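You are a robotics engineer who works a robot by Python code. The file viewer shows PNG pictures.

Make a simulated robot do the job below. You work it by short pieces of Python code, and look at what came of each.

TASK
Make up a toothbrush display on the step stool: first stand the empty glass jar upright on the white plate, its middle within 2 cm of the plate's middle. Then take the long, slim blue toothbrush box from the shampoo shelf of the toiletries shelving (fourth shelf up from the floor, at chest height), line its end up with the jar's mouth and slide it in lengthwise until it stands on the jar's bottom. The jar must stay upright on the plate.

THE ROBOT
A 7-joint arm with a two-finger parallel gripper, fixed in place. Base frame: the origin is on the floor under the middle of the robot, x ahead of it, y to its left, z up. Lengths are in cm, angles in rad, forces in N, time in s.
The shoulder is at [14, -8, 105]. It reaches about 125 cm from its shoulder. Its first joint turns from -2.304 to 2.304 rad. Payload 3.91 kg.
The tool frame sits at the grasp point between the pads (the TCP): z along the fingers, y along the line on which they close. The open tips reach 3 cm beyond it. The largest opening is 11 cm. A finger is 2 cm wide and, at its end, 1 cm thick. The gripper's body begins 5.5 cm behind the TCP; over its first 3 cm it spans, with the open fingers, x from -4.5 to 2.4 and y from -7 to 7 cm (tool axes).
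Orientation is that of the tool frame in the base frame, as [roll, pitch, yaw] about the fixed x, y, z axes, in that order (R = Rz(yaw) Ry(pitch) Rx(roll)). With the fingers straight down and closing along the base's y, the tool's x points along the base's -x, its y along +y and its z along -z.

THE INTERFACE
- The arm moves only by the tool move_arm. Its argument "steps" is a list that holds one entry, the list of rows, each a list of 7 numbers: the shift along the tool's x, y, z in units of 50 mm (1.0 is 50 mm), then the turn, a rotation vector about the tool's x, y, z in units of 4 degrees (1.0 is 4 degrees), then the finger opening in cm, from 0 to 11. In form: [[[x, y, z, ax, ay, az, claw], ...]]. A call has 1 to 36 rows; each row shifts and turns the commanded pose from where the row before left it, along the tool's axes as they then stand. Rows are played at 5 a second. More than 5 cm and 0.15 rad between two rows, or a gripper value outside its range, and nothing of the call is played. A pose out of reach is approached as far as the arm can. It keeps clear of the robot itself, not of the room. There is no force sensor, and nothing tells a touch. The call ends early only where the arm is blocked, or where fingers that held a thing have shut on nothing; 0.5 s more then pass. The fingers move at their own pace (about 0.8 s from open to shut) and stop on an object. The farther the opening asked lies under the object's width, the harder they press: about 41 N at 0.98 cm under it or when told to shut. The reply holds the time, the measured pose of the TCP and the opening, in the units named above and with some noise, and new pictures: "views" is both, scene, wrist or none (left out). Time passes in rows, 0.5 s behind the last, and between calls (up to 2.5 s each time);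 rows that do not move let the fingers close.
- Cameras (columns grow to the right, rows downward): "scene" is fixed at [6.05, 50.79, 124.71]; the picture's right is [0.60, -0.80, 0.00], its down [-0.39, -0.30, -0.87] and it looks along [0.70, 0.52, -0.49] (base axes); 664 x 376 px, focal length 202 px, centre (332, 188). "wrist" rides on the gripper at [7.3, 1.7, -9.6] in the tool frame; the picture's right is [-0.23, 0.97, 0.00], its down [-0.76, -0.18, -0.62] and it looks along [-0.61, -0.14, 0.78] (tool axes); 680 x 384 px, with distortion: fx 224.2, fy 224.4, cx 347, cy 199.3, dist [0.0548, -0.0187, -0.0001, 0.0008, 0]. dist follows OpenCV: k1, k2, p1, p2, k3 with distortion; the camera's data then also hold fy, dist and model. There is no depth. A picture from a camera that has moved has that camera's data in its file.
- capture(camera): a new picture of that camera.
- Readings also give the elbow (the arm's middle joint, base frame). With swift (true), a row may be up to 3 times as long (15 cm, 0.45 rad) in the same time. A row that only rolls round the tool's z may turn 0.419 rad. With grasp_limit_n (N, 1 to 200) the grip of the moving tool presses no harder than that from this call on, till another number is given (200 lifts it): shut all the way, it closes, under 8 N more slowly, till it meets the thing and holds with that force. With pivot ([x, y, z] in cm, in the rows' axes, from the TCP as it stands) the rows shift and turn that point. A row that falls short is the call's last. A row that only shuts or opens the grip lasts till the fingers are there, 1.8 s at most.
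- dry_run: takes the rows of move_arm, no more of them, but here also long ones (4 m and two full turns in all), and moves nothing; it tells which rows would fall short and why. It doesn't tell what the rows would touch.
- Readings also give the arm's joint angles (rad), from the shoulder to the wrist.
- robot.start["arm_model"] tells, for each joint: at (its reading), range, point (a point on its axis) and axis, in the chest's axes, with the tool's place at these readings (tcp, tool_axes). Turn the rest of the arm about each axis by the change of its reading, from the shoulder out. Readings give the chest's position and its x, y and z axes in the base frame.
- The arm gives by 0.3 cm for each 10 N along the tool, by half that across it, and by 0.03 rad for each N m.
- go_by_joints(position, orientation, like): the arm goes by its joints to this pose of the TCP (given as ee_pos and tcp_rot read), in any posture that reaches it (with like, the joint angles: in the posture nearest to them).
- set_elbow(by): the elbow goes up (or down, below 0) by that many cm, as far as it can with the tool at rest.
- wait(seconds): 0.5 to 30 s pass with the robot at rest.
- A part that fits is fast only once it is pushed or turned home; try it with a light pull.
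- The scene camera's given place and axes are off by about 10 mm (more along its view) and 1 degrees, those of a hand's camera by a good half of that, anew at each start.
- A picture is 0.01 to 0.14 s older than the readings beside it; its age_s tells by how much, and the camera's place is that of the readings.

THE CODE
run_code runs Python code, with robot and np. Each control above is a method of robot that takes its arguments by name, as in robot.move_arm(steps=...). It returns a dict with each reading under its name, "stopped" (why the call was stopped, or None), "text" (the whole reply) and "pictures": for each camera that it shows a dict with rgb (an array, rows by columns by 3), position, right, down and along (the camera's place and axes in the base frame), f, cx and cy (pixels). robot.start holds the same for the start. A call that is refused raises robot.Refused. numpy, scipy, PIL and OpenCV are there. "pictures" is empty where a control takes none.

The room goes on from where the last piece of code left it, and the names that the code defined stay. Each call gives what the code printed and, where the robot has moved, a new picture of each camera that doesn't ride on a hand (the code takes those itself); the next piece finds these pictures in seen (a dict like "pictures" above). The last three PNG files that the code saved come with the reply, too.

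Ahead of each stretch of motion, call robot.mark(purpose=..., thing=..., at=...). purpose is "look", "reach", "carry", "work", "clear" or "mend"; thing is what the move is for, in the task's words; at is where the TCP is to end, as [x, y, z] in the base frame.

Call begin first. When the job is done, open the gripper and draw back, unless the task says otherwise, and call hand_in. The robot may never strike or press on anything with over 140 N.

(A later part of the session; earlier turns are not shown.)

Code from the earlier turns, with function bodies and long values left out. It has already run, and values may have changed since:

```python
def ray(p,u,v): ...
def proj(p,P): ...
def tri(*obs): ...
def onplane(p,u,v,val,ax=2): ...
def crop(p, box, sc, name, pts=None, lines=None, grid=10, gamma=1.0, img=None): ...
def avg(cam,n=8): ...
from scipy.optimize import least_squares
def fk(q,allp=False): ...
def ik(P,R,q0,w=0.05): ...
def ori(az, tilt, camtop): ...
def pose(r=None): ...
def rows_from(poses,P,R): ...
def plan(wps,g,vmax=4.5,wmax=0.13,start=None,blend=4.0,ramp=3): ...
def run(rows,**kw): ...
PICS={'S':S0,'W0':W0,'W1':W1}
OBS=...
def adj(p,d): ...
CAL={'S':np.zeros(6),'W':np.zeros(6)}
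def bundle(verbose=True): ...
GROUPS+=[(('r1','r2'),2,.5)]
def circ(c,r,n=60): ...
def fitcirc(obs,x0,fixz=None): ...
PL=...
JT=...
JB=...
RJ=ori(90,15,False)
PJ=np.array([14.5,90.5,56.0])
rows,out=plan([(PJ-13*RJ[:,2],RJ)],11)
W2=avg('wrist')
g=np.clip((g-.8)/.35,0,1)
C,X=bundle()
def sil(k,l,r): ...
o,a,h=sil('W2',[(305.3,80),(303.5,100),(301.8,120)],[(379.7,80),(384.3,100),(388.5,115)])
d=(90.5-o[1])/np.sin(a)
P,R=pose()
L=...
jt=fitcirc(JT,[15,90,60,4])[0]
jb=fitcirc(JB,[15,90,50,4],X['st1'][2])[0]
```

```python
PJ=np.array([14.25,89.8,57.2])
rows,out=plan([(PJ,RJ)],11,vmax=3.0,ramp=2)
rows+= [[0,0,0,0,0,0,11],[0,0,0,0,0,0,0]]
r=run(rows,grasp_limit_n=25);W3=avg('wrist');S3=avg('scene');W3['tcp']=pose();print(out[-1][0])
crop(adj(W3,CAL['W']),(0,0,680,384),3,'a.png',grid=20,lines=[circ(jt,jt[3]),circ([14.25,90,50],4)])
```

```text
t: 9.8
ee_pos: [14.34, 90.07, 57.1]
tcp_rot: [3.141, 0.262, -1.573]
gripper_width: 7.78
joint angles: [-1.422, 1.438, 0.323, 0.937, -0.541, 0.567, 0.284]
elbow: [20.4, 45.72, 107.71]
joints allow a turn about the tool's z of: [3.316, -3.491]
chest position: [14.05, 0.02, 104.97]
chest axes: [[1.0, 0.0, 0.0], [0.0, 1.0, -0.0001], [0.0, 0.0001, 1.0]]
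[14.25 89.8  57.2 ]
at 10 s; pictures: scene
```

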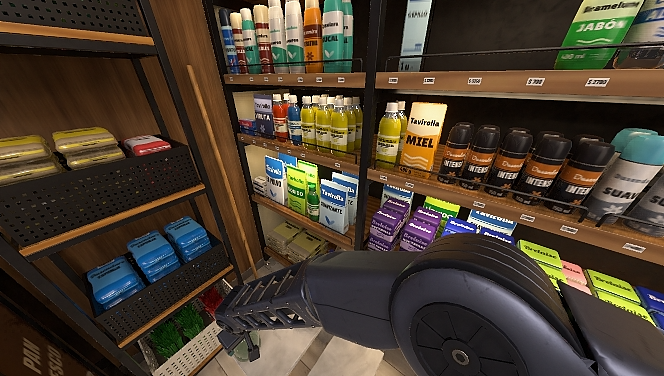

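View /workdir/runs/start0/a.png

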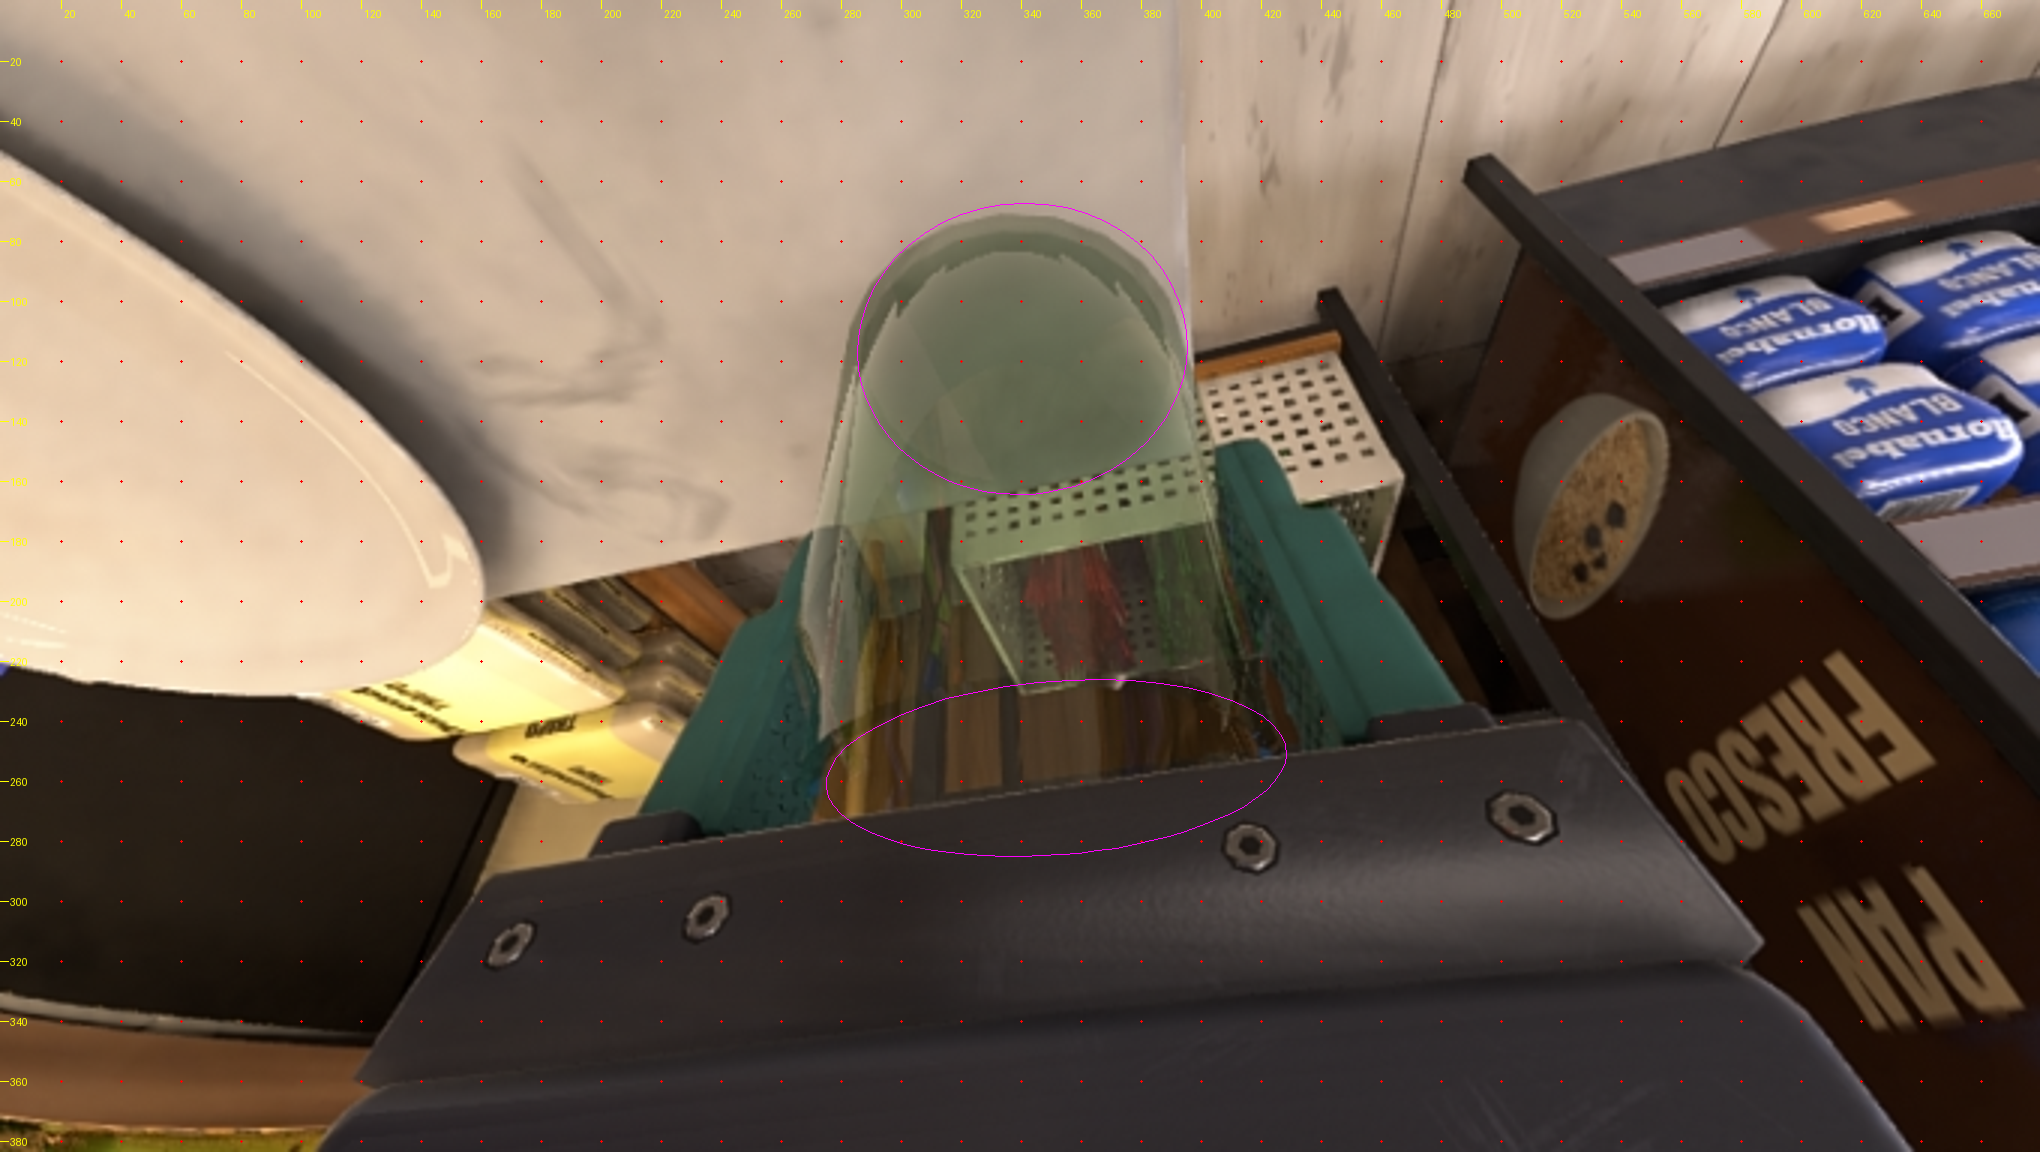

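```python
PICS['W3']=W3
OBS['st5']['W3']=(240.5,168.5)
OBS['rg']={'W1':(396.3,79.3),'W2':(431,84.3),'W3':(442.3,96)}
OBS['rh']={'W1':(422.5,50.5),'W2':(473.5,44.5),'W3':(492,52)}
OBS['bk']={'W1':(328,165),'W2':(340.5,207),'W3':(341,230.5)}
TIPS=[((1,-5.5,3),(258.5,178)),((-1,-5.5,3),(271.5,200.3)),((1,5.5,3),(431.3,141.8)),((-1,5.5,3),(431.2,170.5))]
import inspect
def bundle(verbose=True):
    names=list(OBS);wk=[k for k in PICS if k[0]=='W']
    X0=np.array([tri(*[(adj(PICS[k],CAL[k[0]]),*uv) for k,uv in OBS[n].items()])[0] for n in names])
    P2,R2=W2['tcp'];tp=P2+np.array([t[0] for t in TIPS])@R2.T;tu=np.array([t[1] for t in TIPS])
    def unpack(x):
        C={'S':adj(PICS['S'],x[:6])}
        for i,k in enumerate(wk):C[k]=adj(PICS[k],x[6:12]+x[12+6*i:18+6*i])
        return C,dict(zip(names,x[12+6*len(wk):].reshape(-1,3)))
    def f(x):
        C,X=unpack(x);r=[x[:6]/np.array([.7,.7,1.2,.7,.7,.7]),x[6:12]/np.array([.4,.4,.6,.4,.4,.4]),x[12:12+6*len(wk)]/np.tile([.06]*3+[.08]*3,len(wk))]
        for k in C:
            ns=[n for n in names if k in OBS[n]]
            if ns:r.append(((proj(C[k],[X[n] for n in ns])-np.array([OBS[n][k] for n in ns]))/.6).ravel())
        r.append(((proj(adj(W2,x[6:12]),tp)-tu)/1.5).ravel())
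        for grp,ax,sg in GROUPS:
            v=np.array([X[n][ax] for n in names if n.startswith(grp)]);r.append((v-v.mean())/sg)
        r.append([X['rf'][2]/.7,X['bf'][2]/.7,X['rg'][2]/.7,X['rh'][2]/.7])
        return np.concatenate(r)
    s=least_squares(f,np.r_[CAL['S'],CAL['W'],np.zeros(6*len(wk)),X0.ravel()],loss='soft_l1',f_scale=2)
    C,X=unpack(s.x);CAL['S']=s.x[:6];CAL['W']=s.x[6:12]
    sd=np.sqrt(np.diag(np.linalg.inv(s.jac.T@s.jac)))
    print('S',s.x[:6].round(2),sd[:6].round(2),'\nW',s.x[6:12].round(2),sd[6:12].round(2),s.cost)
    if verbose:
        for n,e in zip(names,sd[12+6*len(wk):].reshape(-1,3)):
            if verbose is True or n.startswith(verbose):print(n,X[n].round(2),e.round(2),{k:round(float(np.linalg.norm(proj(C[k],X[n])[0]-uv)),1) for k,uv in OBS[n].items()})
    return C,X
np.set_printoptions(suppress=True)
C,X=bundle(('st','r','b'))
PL['W3']=[(0,50),(60,86.5),(100,115),(140,152),(161,197),(150,218.5),(100,231),(40,227.5)]
pl=fitcirc(PL,[38,85,50,10]);print('plate',pl)
print('jar top',fitcirc(JT,[15,90,60,4]))
JB3={'W3':[(338,70.3),(320,73.5),(300,84),(287,100),(360,73.5),(380,85),(391,100)]}
print('jar bot',fitcirc(JB,[15,90,50,4],X['st1'][2]+.3),fitcirc(JB3,[15,90,50,4],X['st1'][2]+.3),fitcirc({**JB,**JB3},[15,90,50,4]))
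o,a,h=sil('W3',[(280,125),(274,160),(267,200)],[(397,125),(404.3,160),(413,200)])
d=3.95/np.sin(h);print(o[:2]+d*np.array([np.cos(a),np.sin(a)]))
```

```text
S [ 0.6  -0.06 -1.53  0.34 -0.01  0.22] [0.32 0.24 0.23 0.17 0.22 0.17] 
W [ 0.09 -0.59 -0.11 -0.64  0.3   0.05] [0.07 0.06 0.12 0.11 0.16 0.17] 32.708179597622404
st1 [49.88 75.46 49.69] [0.3  0.23 0.29] {'S': 0.3, 'W0': 0.8, 'W1': 0.3}
st2 [49.8  94.15 49.69] [0.33 0.26 0.26] {'S': 0.8, 'W1': 0.2, 'W2': 0.0}
st3 [10.2  93.92 49.69] [0.16 0.21 0.29] {'S': 0.2, 'W0': 0.5, 'W1': 0.5}
rf [ 29.33 123.93   0.11] [0.32 0.46 0.68] {'S': 0.6, 'W0': 0.3, 'W1': 0.4}
bf [ 47.18 146.33  -0.01] [0.39 0.6  0.65] {'S': 0.5, 'W0': 0.2, 'W1': 0.3, 'W2': 0.2}
bc [66.39 96.08 43.29] [0.52 0.33 0.4 ] {'S': 0.2, 'W1': 0.2, 'W2': 0.2}
r1 [ 28.57 124.46  49.55] [0.41 0.83 0.98] {'S': 0.7, 'W0': 0.2, 'W1': 0.9}
r2 [-10.12 123.78  49.82] [0.35 1.19 1.19] {'S': 0.6, 'W1': 1.2}
r3 [ 29.04 125.93  90.39] [0.44 0.71 0.58] {'S': 1.0, 'W0': 0.9}
st4 [20.64 90.88 49.71] [0.13 0.2  0.3 ] {'W1': 0.1, 'W2': 0.0}
st5 [23.73 92.14 49.77] [0.16 0.2  0.25] {'W1': 0.1, 'W2': 0.3, 'W3': 0.3}
rg [-11.73 123.86  -0.17] [0.29 0.46 0.65] {'W1': 0.6, 'W2': 0.2, 'W3': 0.2}
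rh [-23.09 114.8   -0.23] [0.35 0.37 0.62] {'W1': 0.5, 'W2': 0.4, 'W3': 0.5}
bk [ 25.43 138.34  32.17] [0.34 1.13 0.82] {'W1': 1.8, 'W2': 2.9, 'W3': 1.1}
plate (array([37.05, 84.78, 51.77,  9.97]), np.float64(0.23))
jar top (array([14.26, 90.19, 60.29,  3.5 ]), np.float64(0.23))
jar bot (array([14.27, 90.18, 49.99,  3.95]), np.float64(0.12)) (array([14.42, 90.33, 49.99,  4.13]), np.float64(0.01)) (array([14.26, 90.02, 50.46,  3.98]), np.float64(0.11))
[14.5861011  90.19192185]
at 10 s; pictures: none, as the robot has not moved
```

```python
del OBS['bk']
PP=np.array([37.0,84.7,57.6])
robot.mark(purpose='carry',thing='empty glass jar',at=PP.tolist())
P,R=pose()
rows,out=plan([(P+[0,0,5.5],RJ),(PP+[0,0,5.2],RJ),(PP,RJ)],0,vmax=2.6,blend=2.5,ramp=4)
print(np.array([o[0] for o in out]).round(1))
r=run(rows);W4=avg('wrist');S4=avg('scene');W4['tcp']=pose()
crop(adj(W4,CAL['W']),(0,0,680,384),3,'w4.png',grid=20,lines=[circ(pl[0],pl[0][3]),circ([37.05,84.78,50.5],4)])
```

```text
[[14.3 90.1 57.7]
 [14.3 90.1 58.9]
 [14.4 90.1 60.7]
 [15.3 89.8 62.2]
 [17.3 89.4 62.6]
 [19.6 88.8 62.6]
 [22.  88.3 62.7]
 [24.3 87.7 62.7]
 [26.7 87.1 62.7]
 [29.1 86.6 62.7]
 [31.4 86.  62.8]
 [33.8 85.5 62.8]
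 [35.8 85.  62.5]
 [36.9 84.7 61.1]
 [37.  84.7 59.4]
 [37.  84.7 58.2]
 [37.  84.7 57.6]]
t: 13.9
ee_pos: [36.99, 84.95, 59.39]
tcp_rot: [3.138, 0.275, -1.576]
gripper_width: 7.76
joint angles: [-1.119, 1.375, 0.387, 1.072, -0.562, 0.515, 0.047]
elbow: [35.99, 41.34, 111.21]
joints allow a turn about the tool's z of: [3.84, -3.316]
chest position: [14.01, -0.02, 104.94]
chest axes: [[1.0, 0.0, 0.0003], [0.0, 1.0, 0.0006], [-0.0003, -0.0006, 1.0]]
at 14 s; pictures: scene
```

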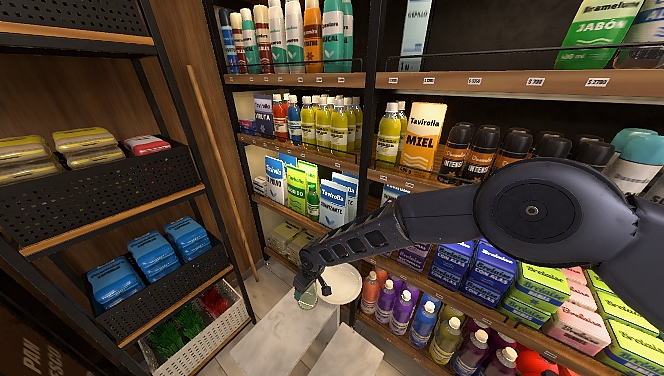

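```python
crop(adj(S4,CAL['S']),(260,235,390,335),10,'s4.png',lines=[circ(pl[0],pl[0][3])])
crop(adj(W4,CAL['W']),(0,0,680,384),2,'w4b.png',grid=20,lines=[circ(pl[0],pl[0][3]),circ([37.05,84.78,50.5],4)])
```

```text
at 14 s; pictures: s4.png, w4b.png
```

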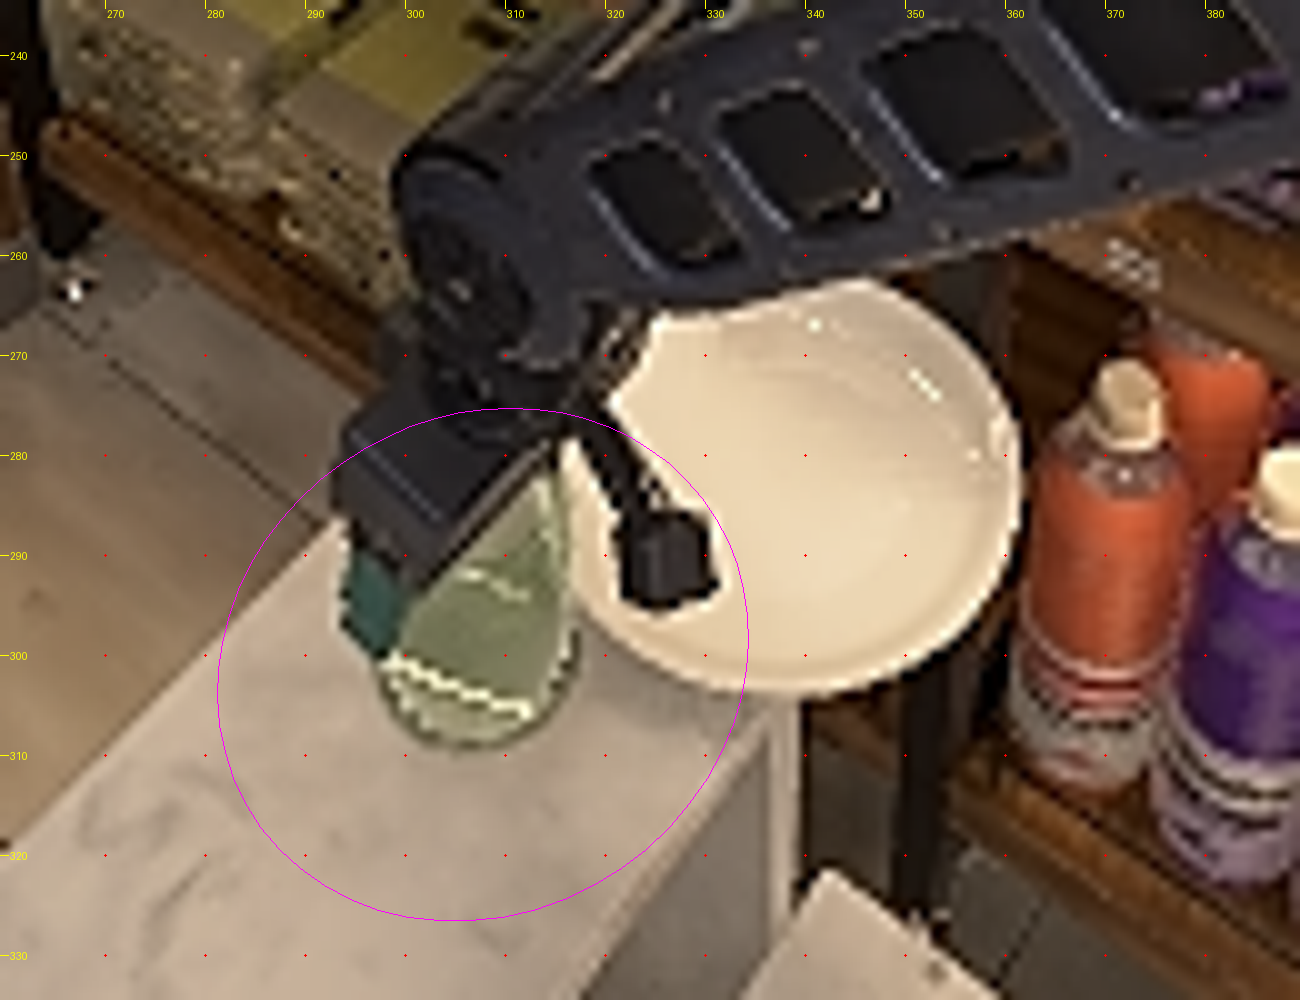

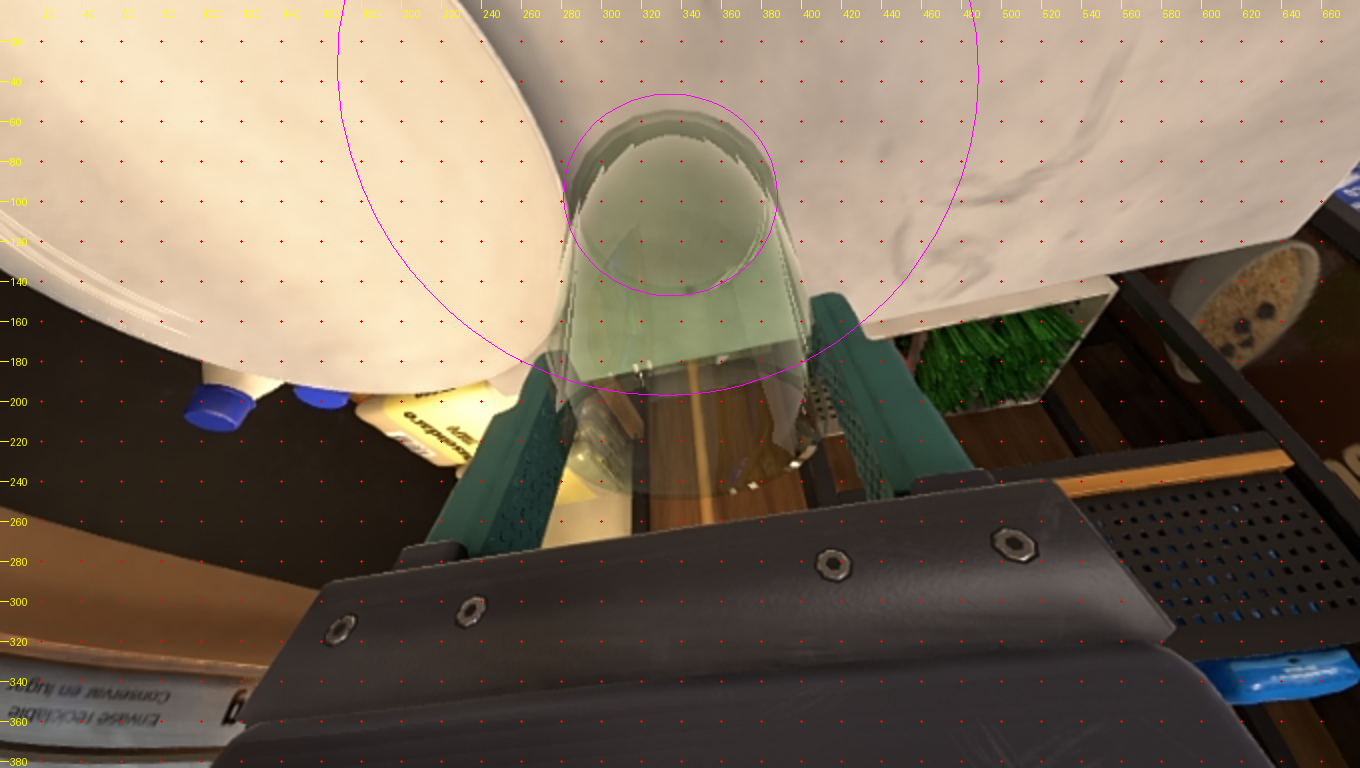

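View /workdir/runs/start0/w4.png

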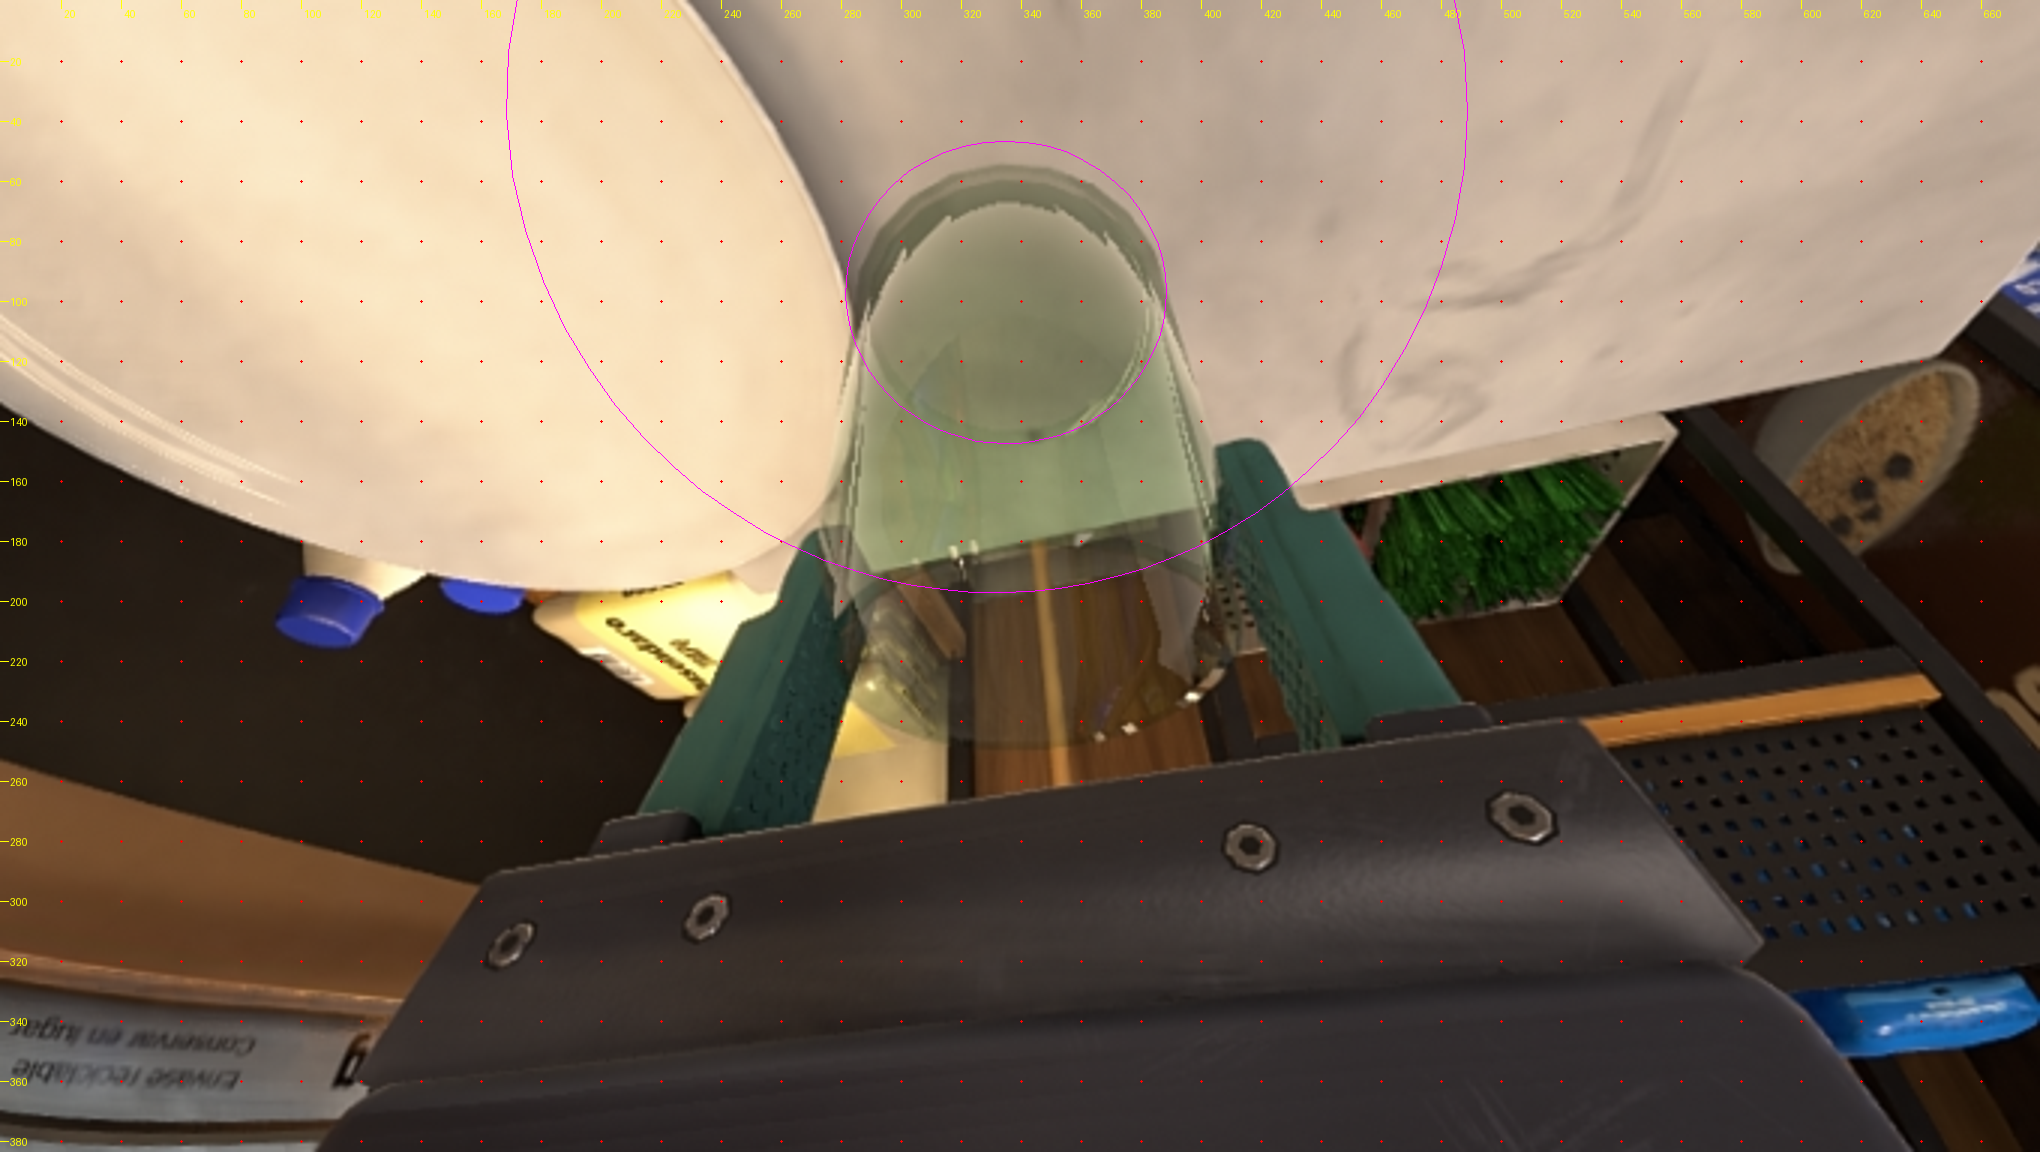

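```python
C['W4']=adj(W4,CAL['W'])
PL4={'S':[(345,262.5),(352,266),(358,272.5),(361.3,281),(360.5,290),(356,297),(348,302),(338,303.8),(328,302.3),(320,297.5),(315.7,279),(325.5,266)],
'W4':[(228,0),(245,20),(258,40),(268.5,60),(277.5,80),(270,170),(250,186),(220,194),(180,197),(140,192),(100,181),(60,165),(20,145),(0,133)]}
def fit3(obs,x0,r=9.97):
    rs=[ray(C[k],*uv) for k in obs for uv in obs[k]]
    def f(x):
        n=np.array([x[3],x[4],1]);n/=np.linalg.norm(n);out=[]
        for o,d in rs:
            t=((x[:3]-o)@n)/(d@n);out.append((np.linalg.norm(o+d*t-x[:3])-r)/(.05+t/400))
        return out
    s=least_squares(f,x0);return s.x.round(3),s.fun.round(1)
print(fit3(PL4,[49,79,52,0,0]));print(fit3(PL,[37,85,52,0,0]))
print(fit3({'W4':PL4['W4']},[49,79,52,0,0]))
crop(C['W4'],(230,40,460,280),5,'a.png',lines=[circ([37,85,50],4),circ([37,85,60.3],3.5)])
crop(C['W3'],(230,40,460,280),5,'b.png',gamma=.7)
crop(C['W4'],(230,40,460,280),5,'c.png',gamma=.7)
```

```text
(array([49.933, 80.19 , 51.762, -0.005, -0.03 ]), array([-1.2, -1. , -1.2, -0.7, -0.4, -0.6, -1. , -1.1, -0.2,  0.4, -3.2,
       -4.5, -1.4, -0.1,  0.3,  0.4,  0.9, -0.2,  0.3, -1.3,  0.6,  1.4,
        0.9, -0.3, -0.5, -0.2]))
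(array([37.13 , 84.793, 51.683, -0.004, -0.007]), array([ 0.2, -0.2,  0.1,  0. , -0.5,  0.4,  0.6, -0.3, -0.5, -0. , -0.8,
        0.5,  0.1,  0.5, -0.4, -0.8, -1. , -0.1, -0.2,  0.2,  0.2,  0.1,
        0.1, -0.1,  0.3,  0.3, -0.3, -0.6, -0. ,  0.3, -0.5, -0.6,  1.2,
       -0.2,  0.1, -1.2,  0.1,  0.8,  0.6, -1.2, -0.2,  0.2, -0.1]))
(array([50.276, 80.945, 51.035, -0.056, -0.026]), array([-0.4,  0.3,  0.2, -0.1,  0. , -0.2,  0.7, -1. ,  0.3,  0.6, -0.1,
       -0.8, -0.2,  0.6]))
at 14 s; pictures: a.png, b.png, c.png
```

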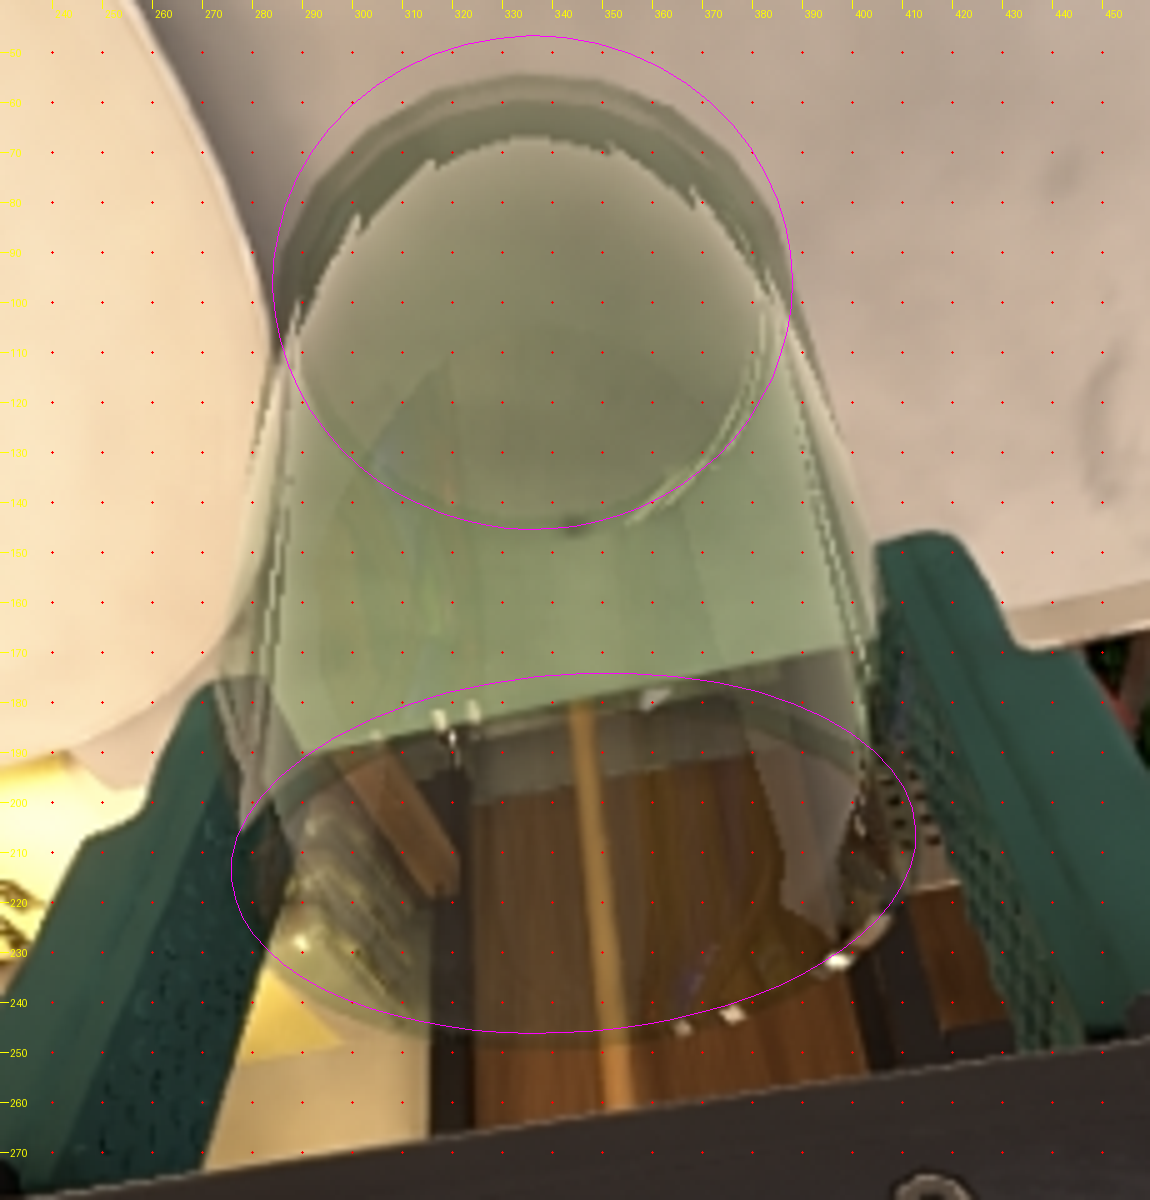

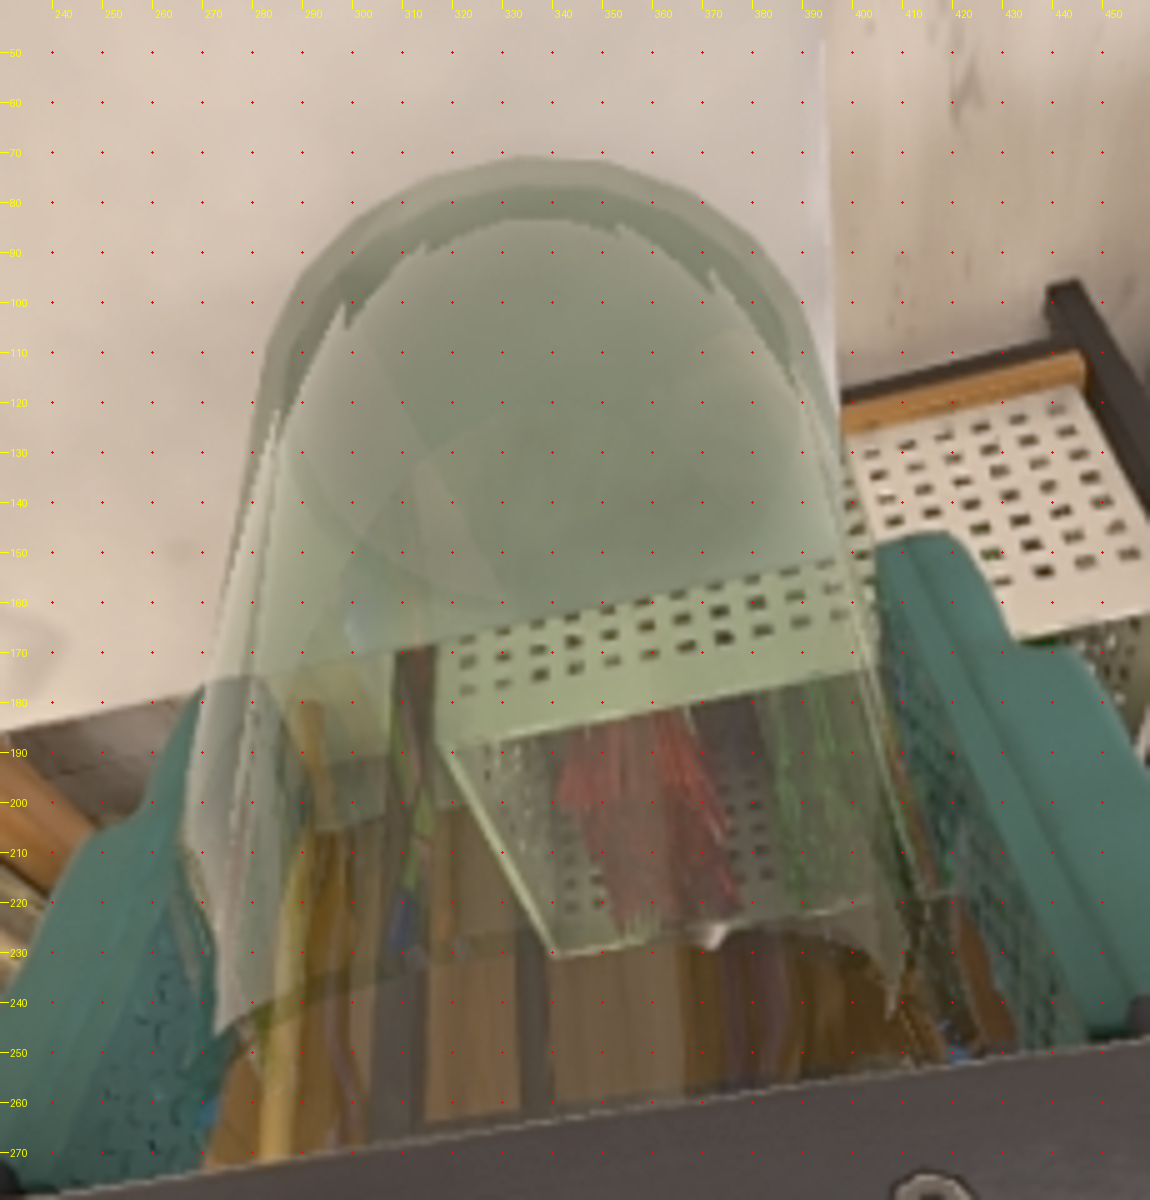

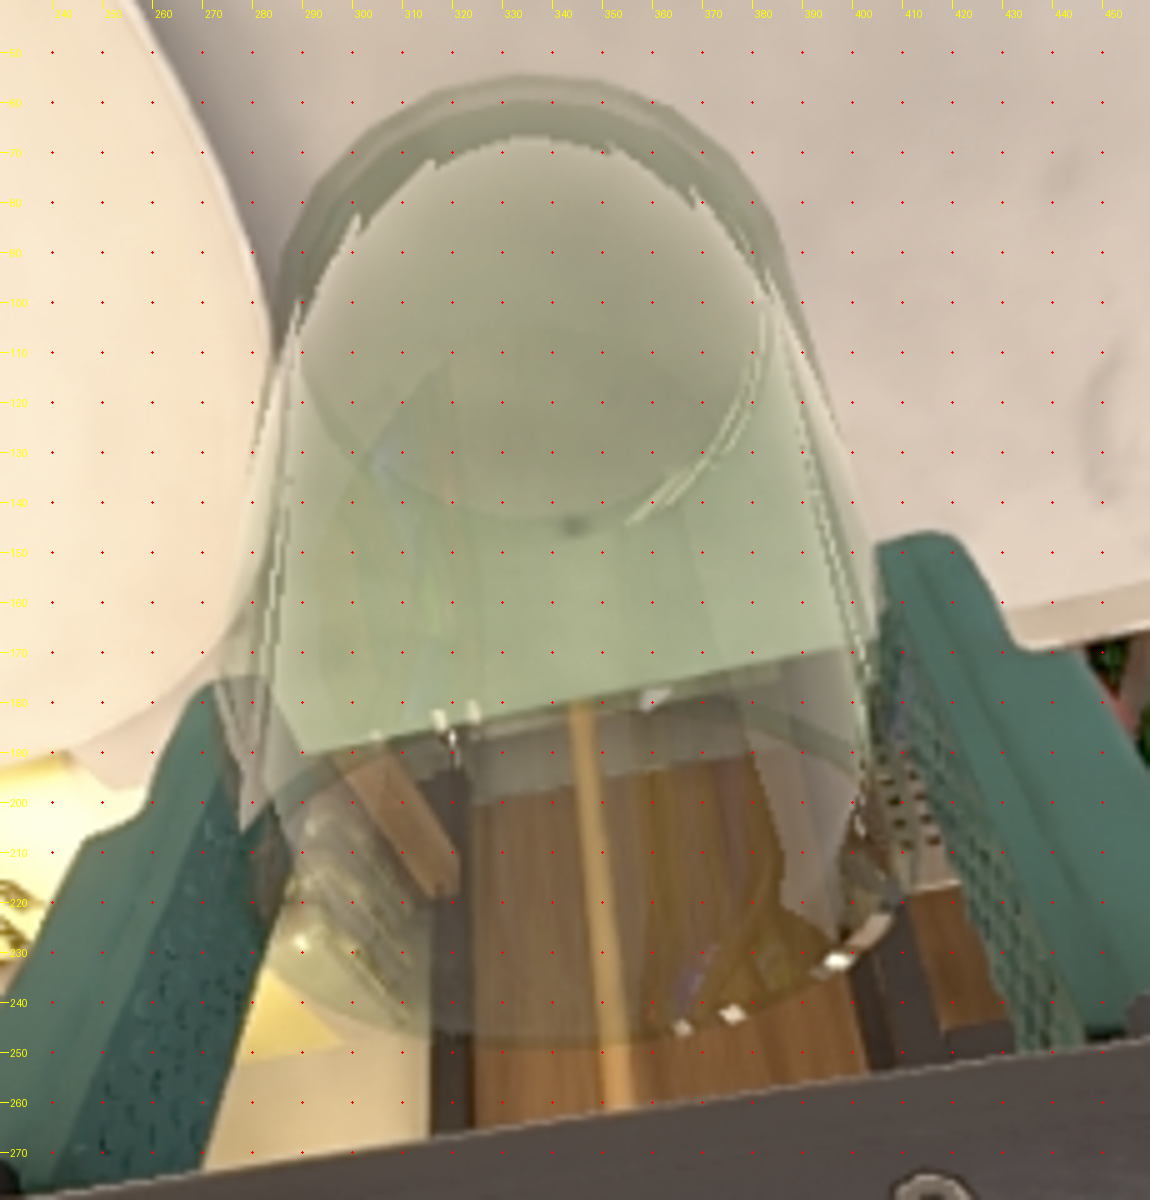

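```python
print(r['stopped'],{k:v for k,v in r.items() if k not in('text','pictures')})
def tang(k,uv,c):
    o,d=ray(C[k],*uv);t=((np.array(c)-o[:2])@d[:2])/(d[:2]@d[:2]);p=o+t*d;return p.round(2),np.linalg.norm(p[:2]-c).round(2)
for uv in [(282.5,110),(266,207),(272,225),(272.5,247),(417,215)]:print('W3',uv,tang('W3',uv,[14.4,90.19]))
for uv in [(284.5,100),(272.5,172),(277,188),(277.5,206),(405,165),(410,215)]:print('W4',uv,tang('W4',uv,[37.1,85.5]))
for uv in [(301.8,122),(389.5,120)]:print('W2',uv,tang('W2',uv,[14.26,90.19]))
print(fitcirc({'W4':[(335,54.3),(315,58),(298,71),(287,87),(361,60),(376,71),(385,85)]},[37,85,50,4],50.4))
print('stool spot',onplane(C['W4'],493,135,49.72),onplane(C['W4'],535,117.5,49.72),onplane(C['W4'],645,118,49.72))
crop(C['S'],(300,220,400,345),9,'a.png',gamma=.5,img=S4['rgb'])
crop(C['S'],(300,220,400,345),9,'b.png',gamma=.5)
crop(C['W1'],(0,0,220,180),6,'c.png',gamma=.5)
```

```text
None {'stopped': None, 't': 13.9, 'ee_pos': [36.99, 84.95, 59.39], 'tcp_rot': [3.138, 0.275, -1.576], 'gripper_width': 7.76, 'joint angles': [-1.119, 1.375, 0.387, 1.072, -0.562, 0.515, 0.047], 'elbow': [35.99, 41.34, 111.21], "joints allow a turn about the tool's z of": [3.84, -3.316], 'chest position': [14.01, -0.02, 104.94], 'chest axes': [[1.0, 0.0, 0.0003], [0.0, 1.0, 0.0006], [-0.0003, -0.0006, 1.0]]}
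W3 (282.5, 110) (array([17.81, 87.89, 49.87]), np.float64(4.11))
W3 (266, 207) (array([17.79, 87.91, 57.85]), np.float64(4.08))
W3 (272, 225) (array([17.54, 88.26, 58.69]), np.float64(3.69))
W3 (272.5, 247) (array([17.44, 88.4 , 59.75]), np.float64(3.53))
W3 (417, 215) (array([10.87, 89.6 , 58.68]), np.float64(3.58))
W4 (284.5, 100) (array([40.52, 83.26, 50.55]), np.float64(4.09))
W4 (272.5, 172) (array([40.55, 83.23, 57.61]), np.float64(4.13))
W4 (277, 188) (array([40.32, 83.53, 58.56]), np.float64(3.78))
W4 (277.5, 206) (array([40.22, 83.65, 59.67]), np.float64(3.63))
W4 (405, 165) (array([33.3 , 84.82, 57.6 ]), np.float64(3.86))
W4 (410, 215) (array([33.72, 85.05, 60.69]), np.float64(3.41))
W2 (301.8, 122) (array([17.9 , 88.43, 58.18]), np.float64(4.04))
W2 (389.5, 120) (array([10.44, 89.55, 59.14]), np.float64(3.87))
(array([37.06, 85.25, 50.4 ,  4.  ]), np.float64(0.04))
stool spot [23.52 92.09 49.72] [20.43 91.04 49.72] [10.09 94.   49.72]
at 14 s; pictures: a.png, b.png, c.png
```

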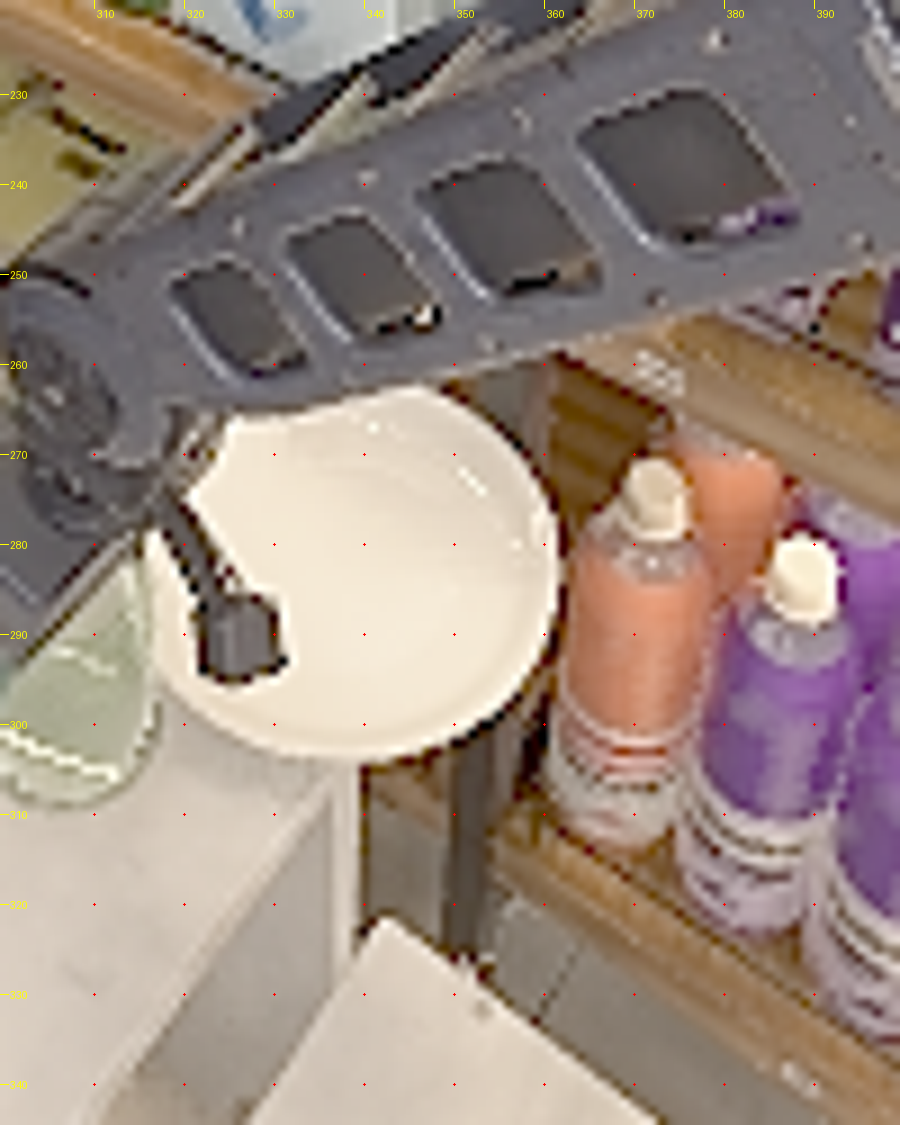

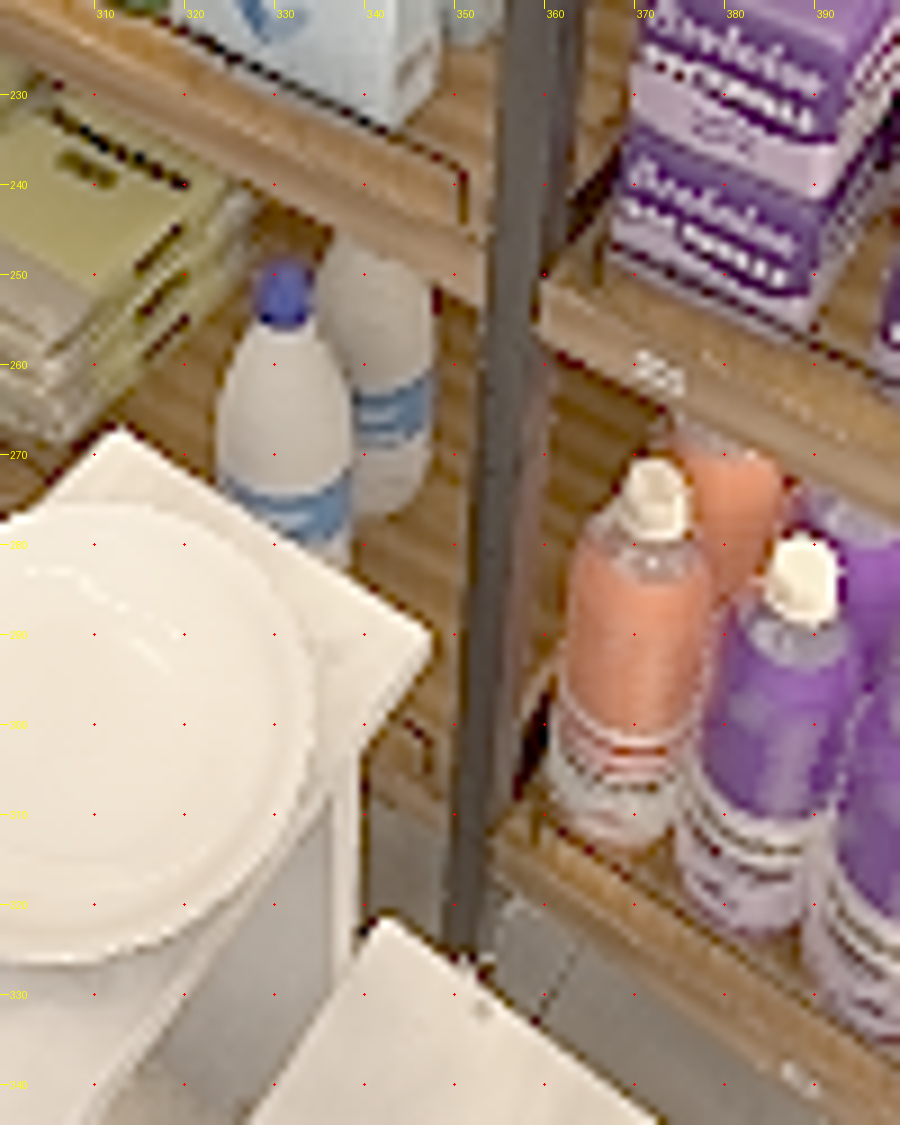

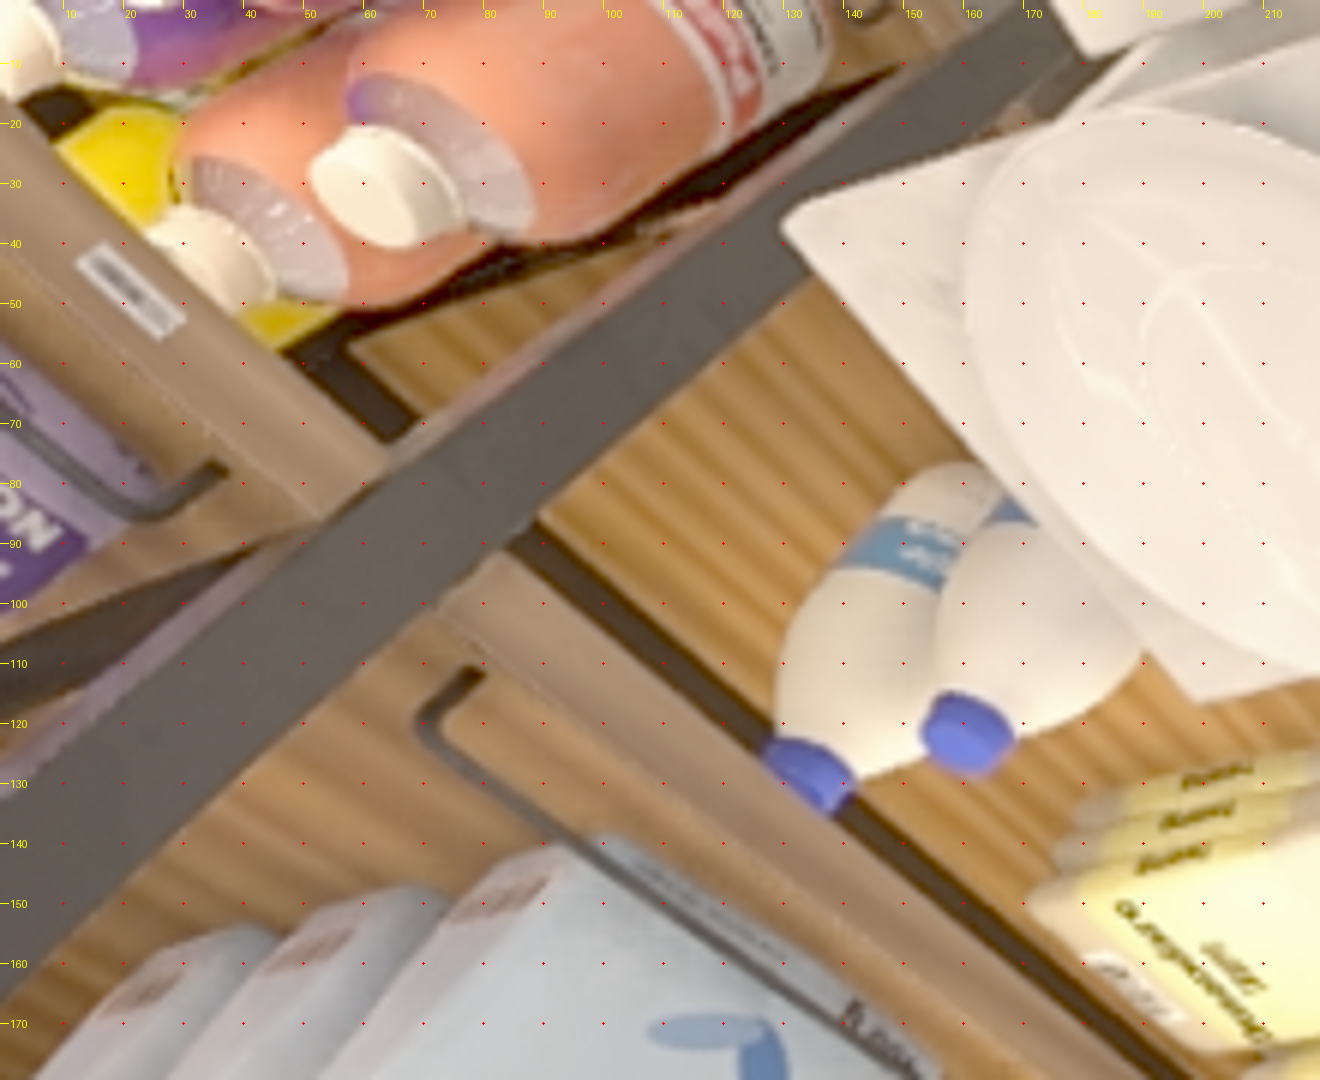

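```python
robot.mark(purpose='mend',thing='empty glass jar',at=[18.5,85.2,59.4])
P,R=pose()
rows=rows_from([(P+np.array([-.15,.05,.2]),R,7.0),(P+np.array([-.35,.1,.45]),R,7.0)],P,R)
r=run(rows,grasp_limit_n=200);W5=avg('wrist');S5=avg('scene');W5['tcp']=pose()
crop(adj(W5,CAL['W']),(0,0,680,384),2,'w5.png',grid=20,lines=[circ([50,80.25,51.76],9.97)])
```

```text
t: 14.6
ee_pos: [36.92, 84.96, 59.31]
tcp_rot: [3.141, 0.272, -1.574]
gripper_width: 7.76
joint angles: [-1.121, 1.375, 0.386, 1.07, -0.562, 0.52, 0.049]
elbow: [35.87, 41.24, 111.17]
joints allow a turn about the tool's z of: [3.84, -3.316]
chest position: [14.03, 0.01, 104.93]
chest axes: [[1.0, 0.0, 0.0001], [0.0, 1.0, 0.0004], [-0.0001, -0.0004, 1.0]]
at 15 s; pictures: scene, w5.png
```

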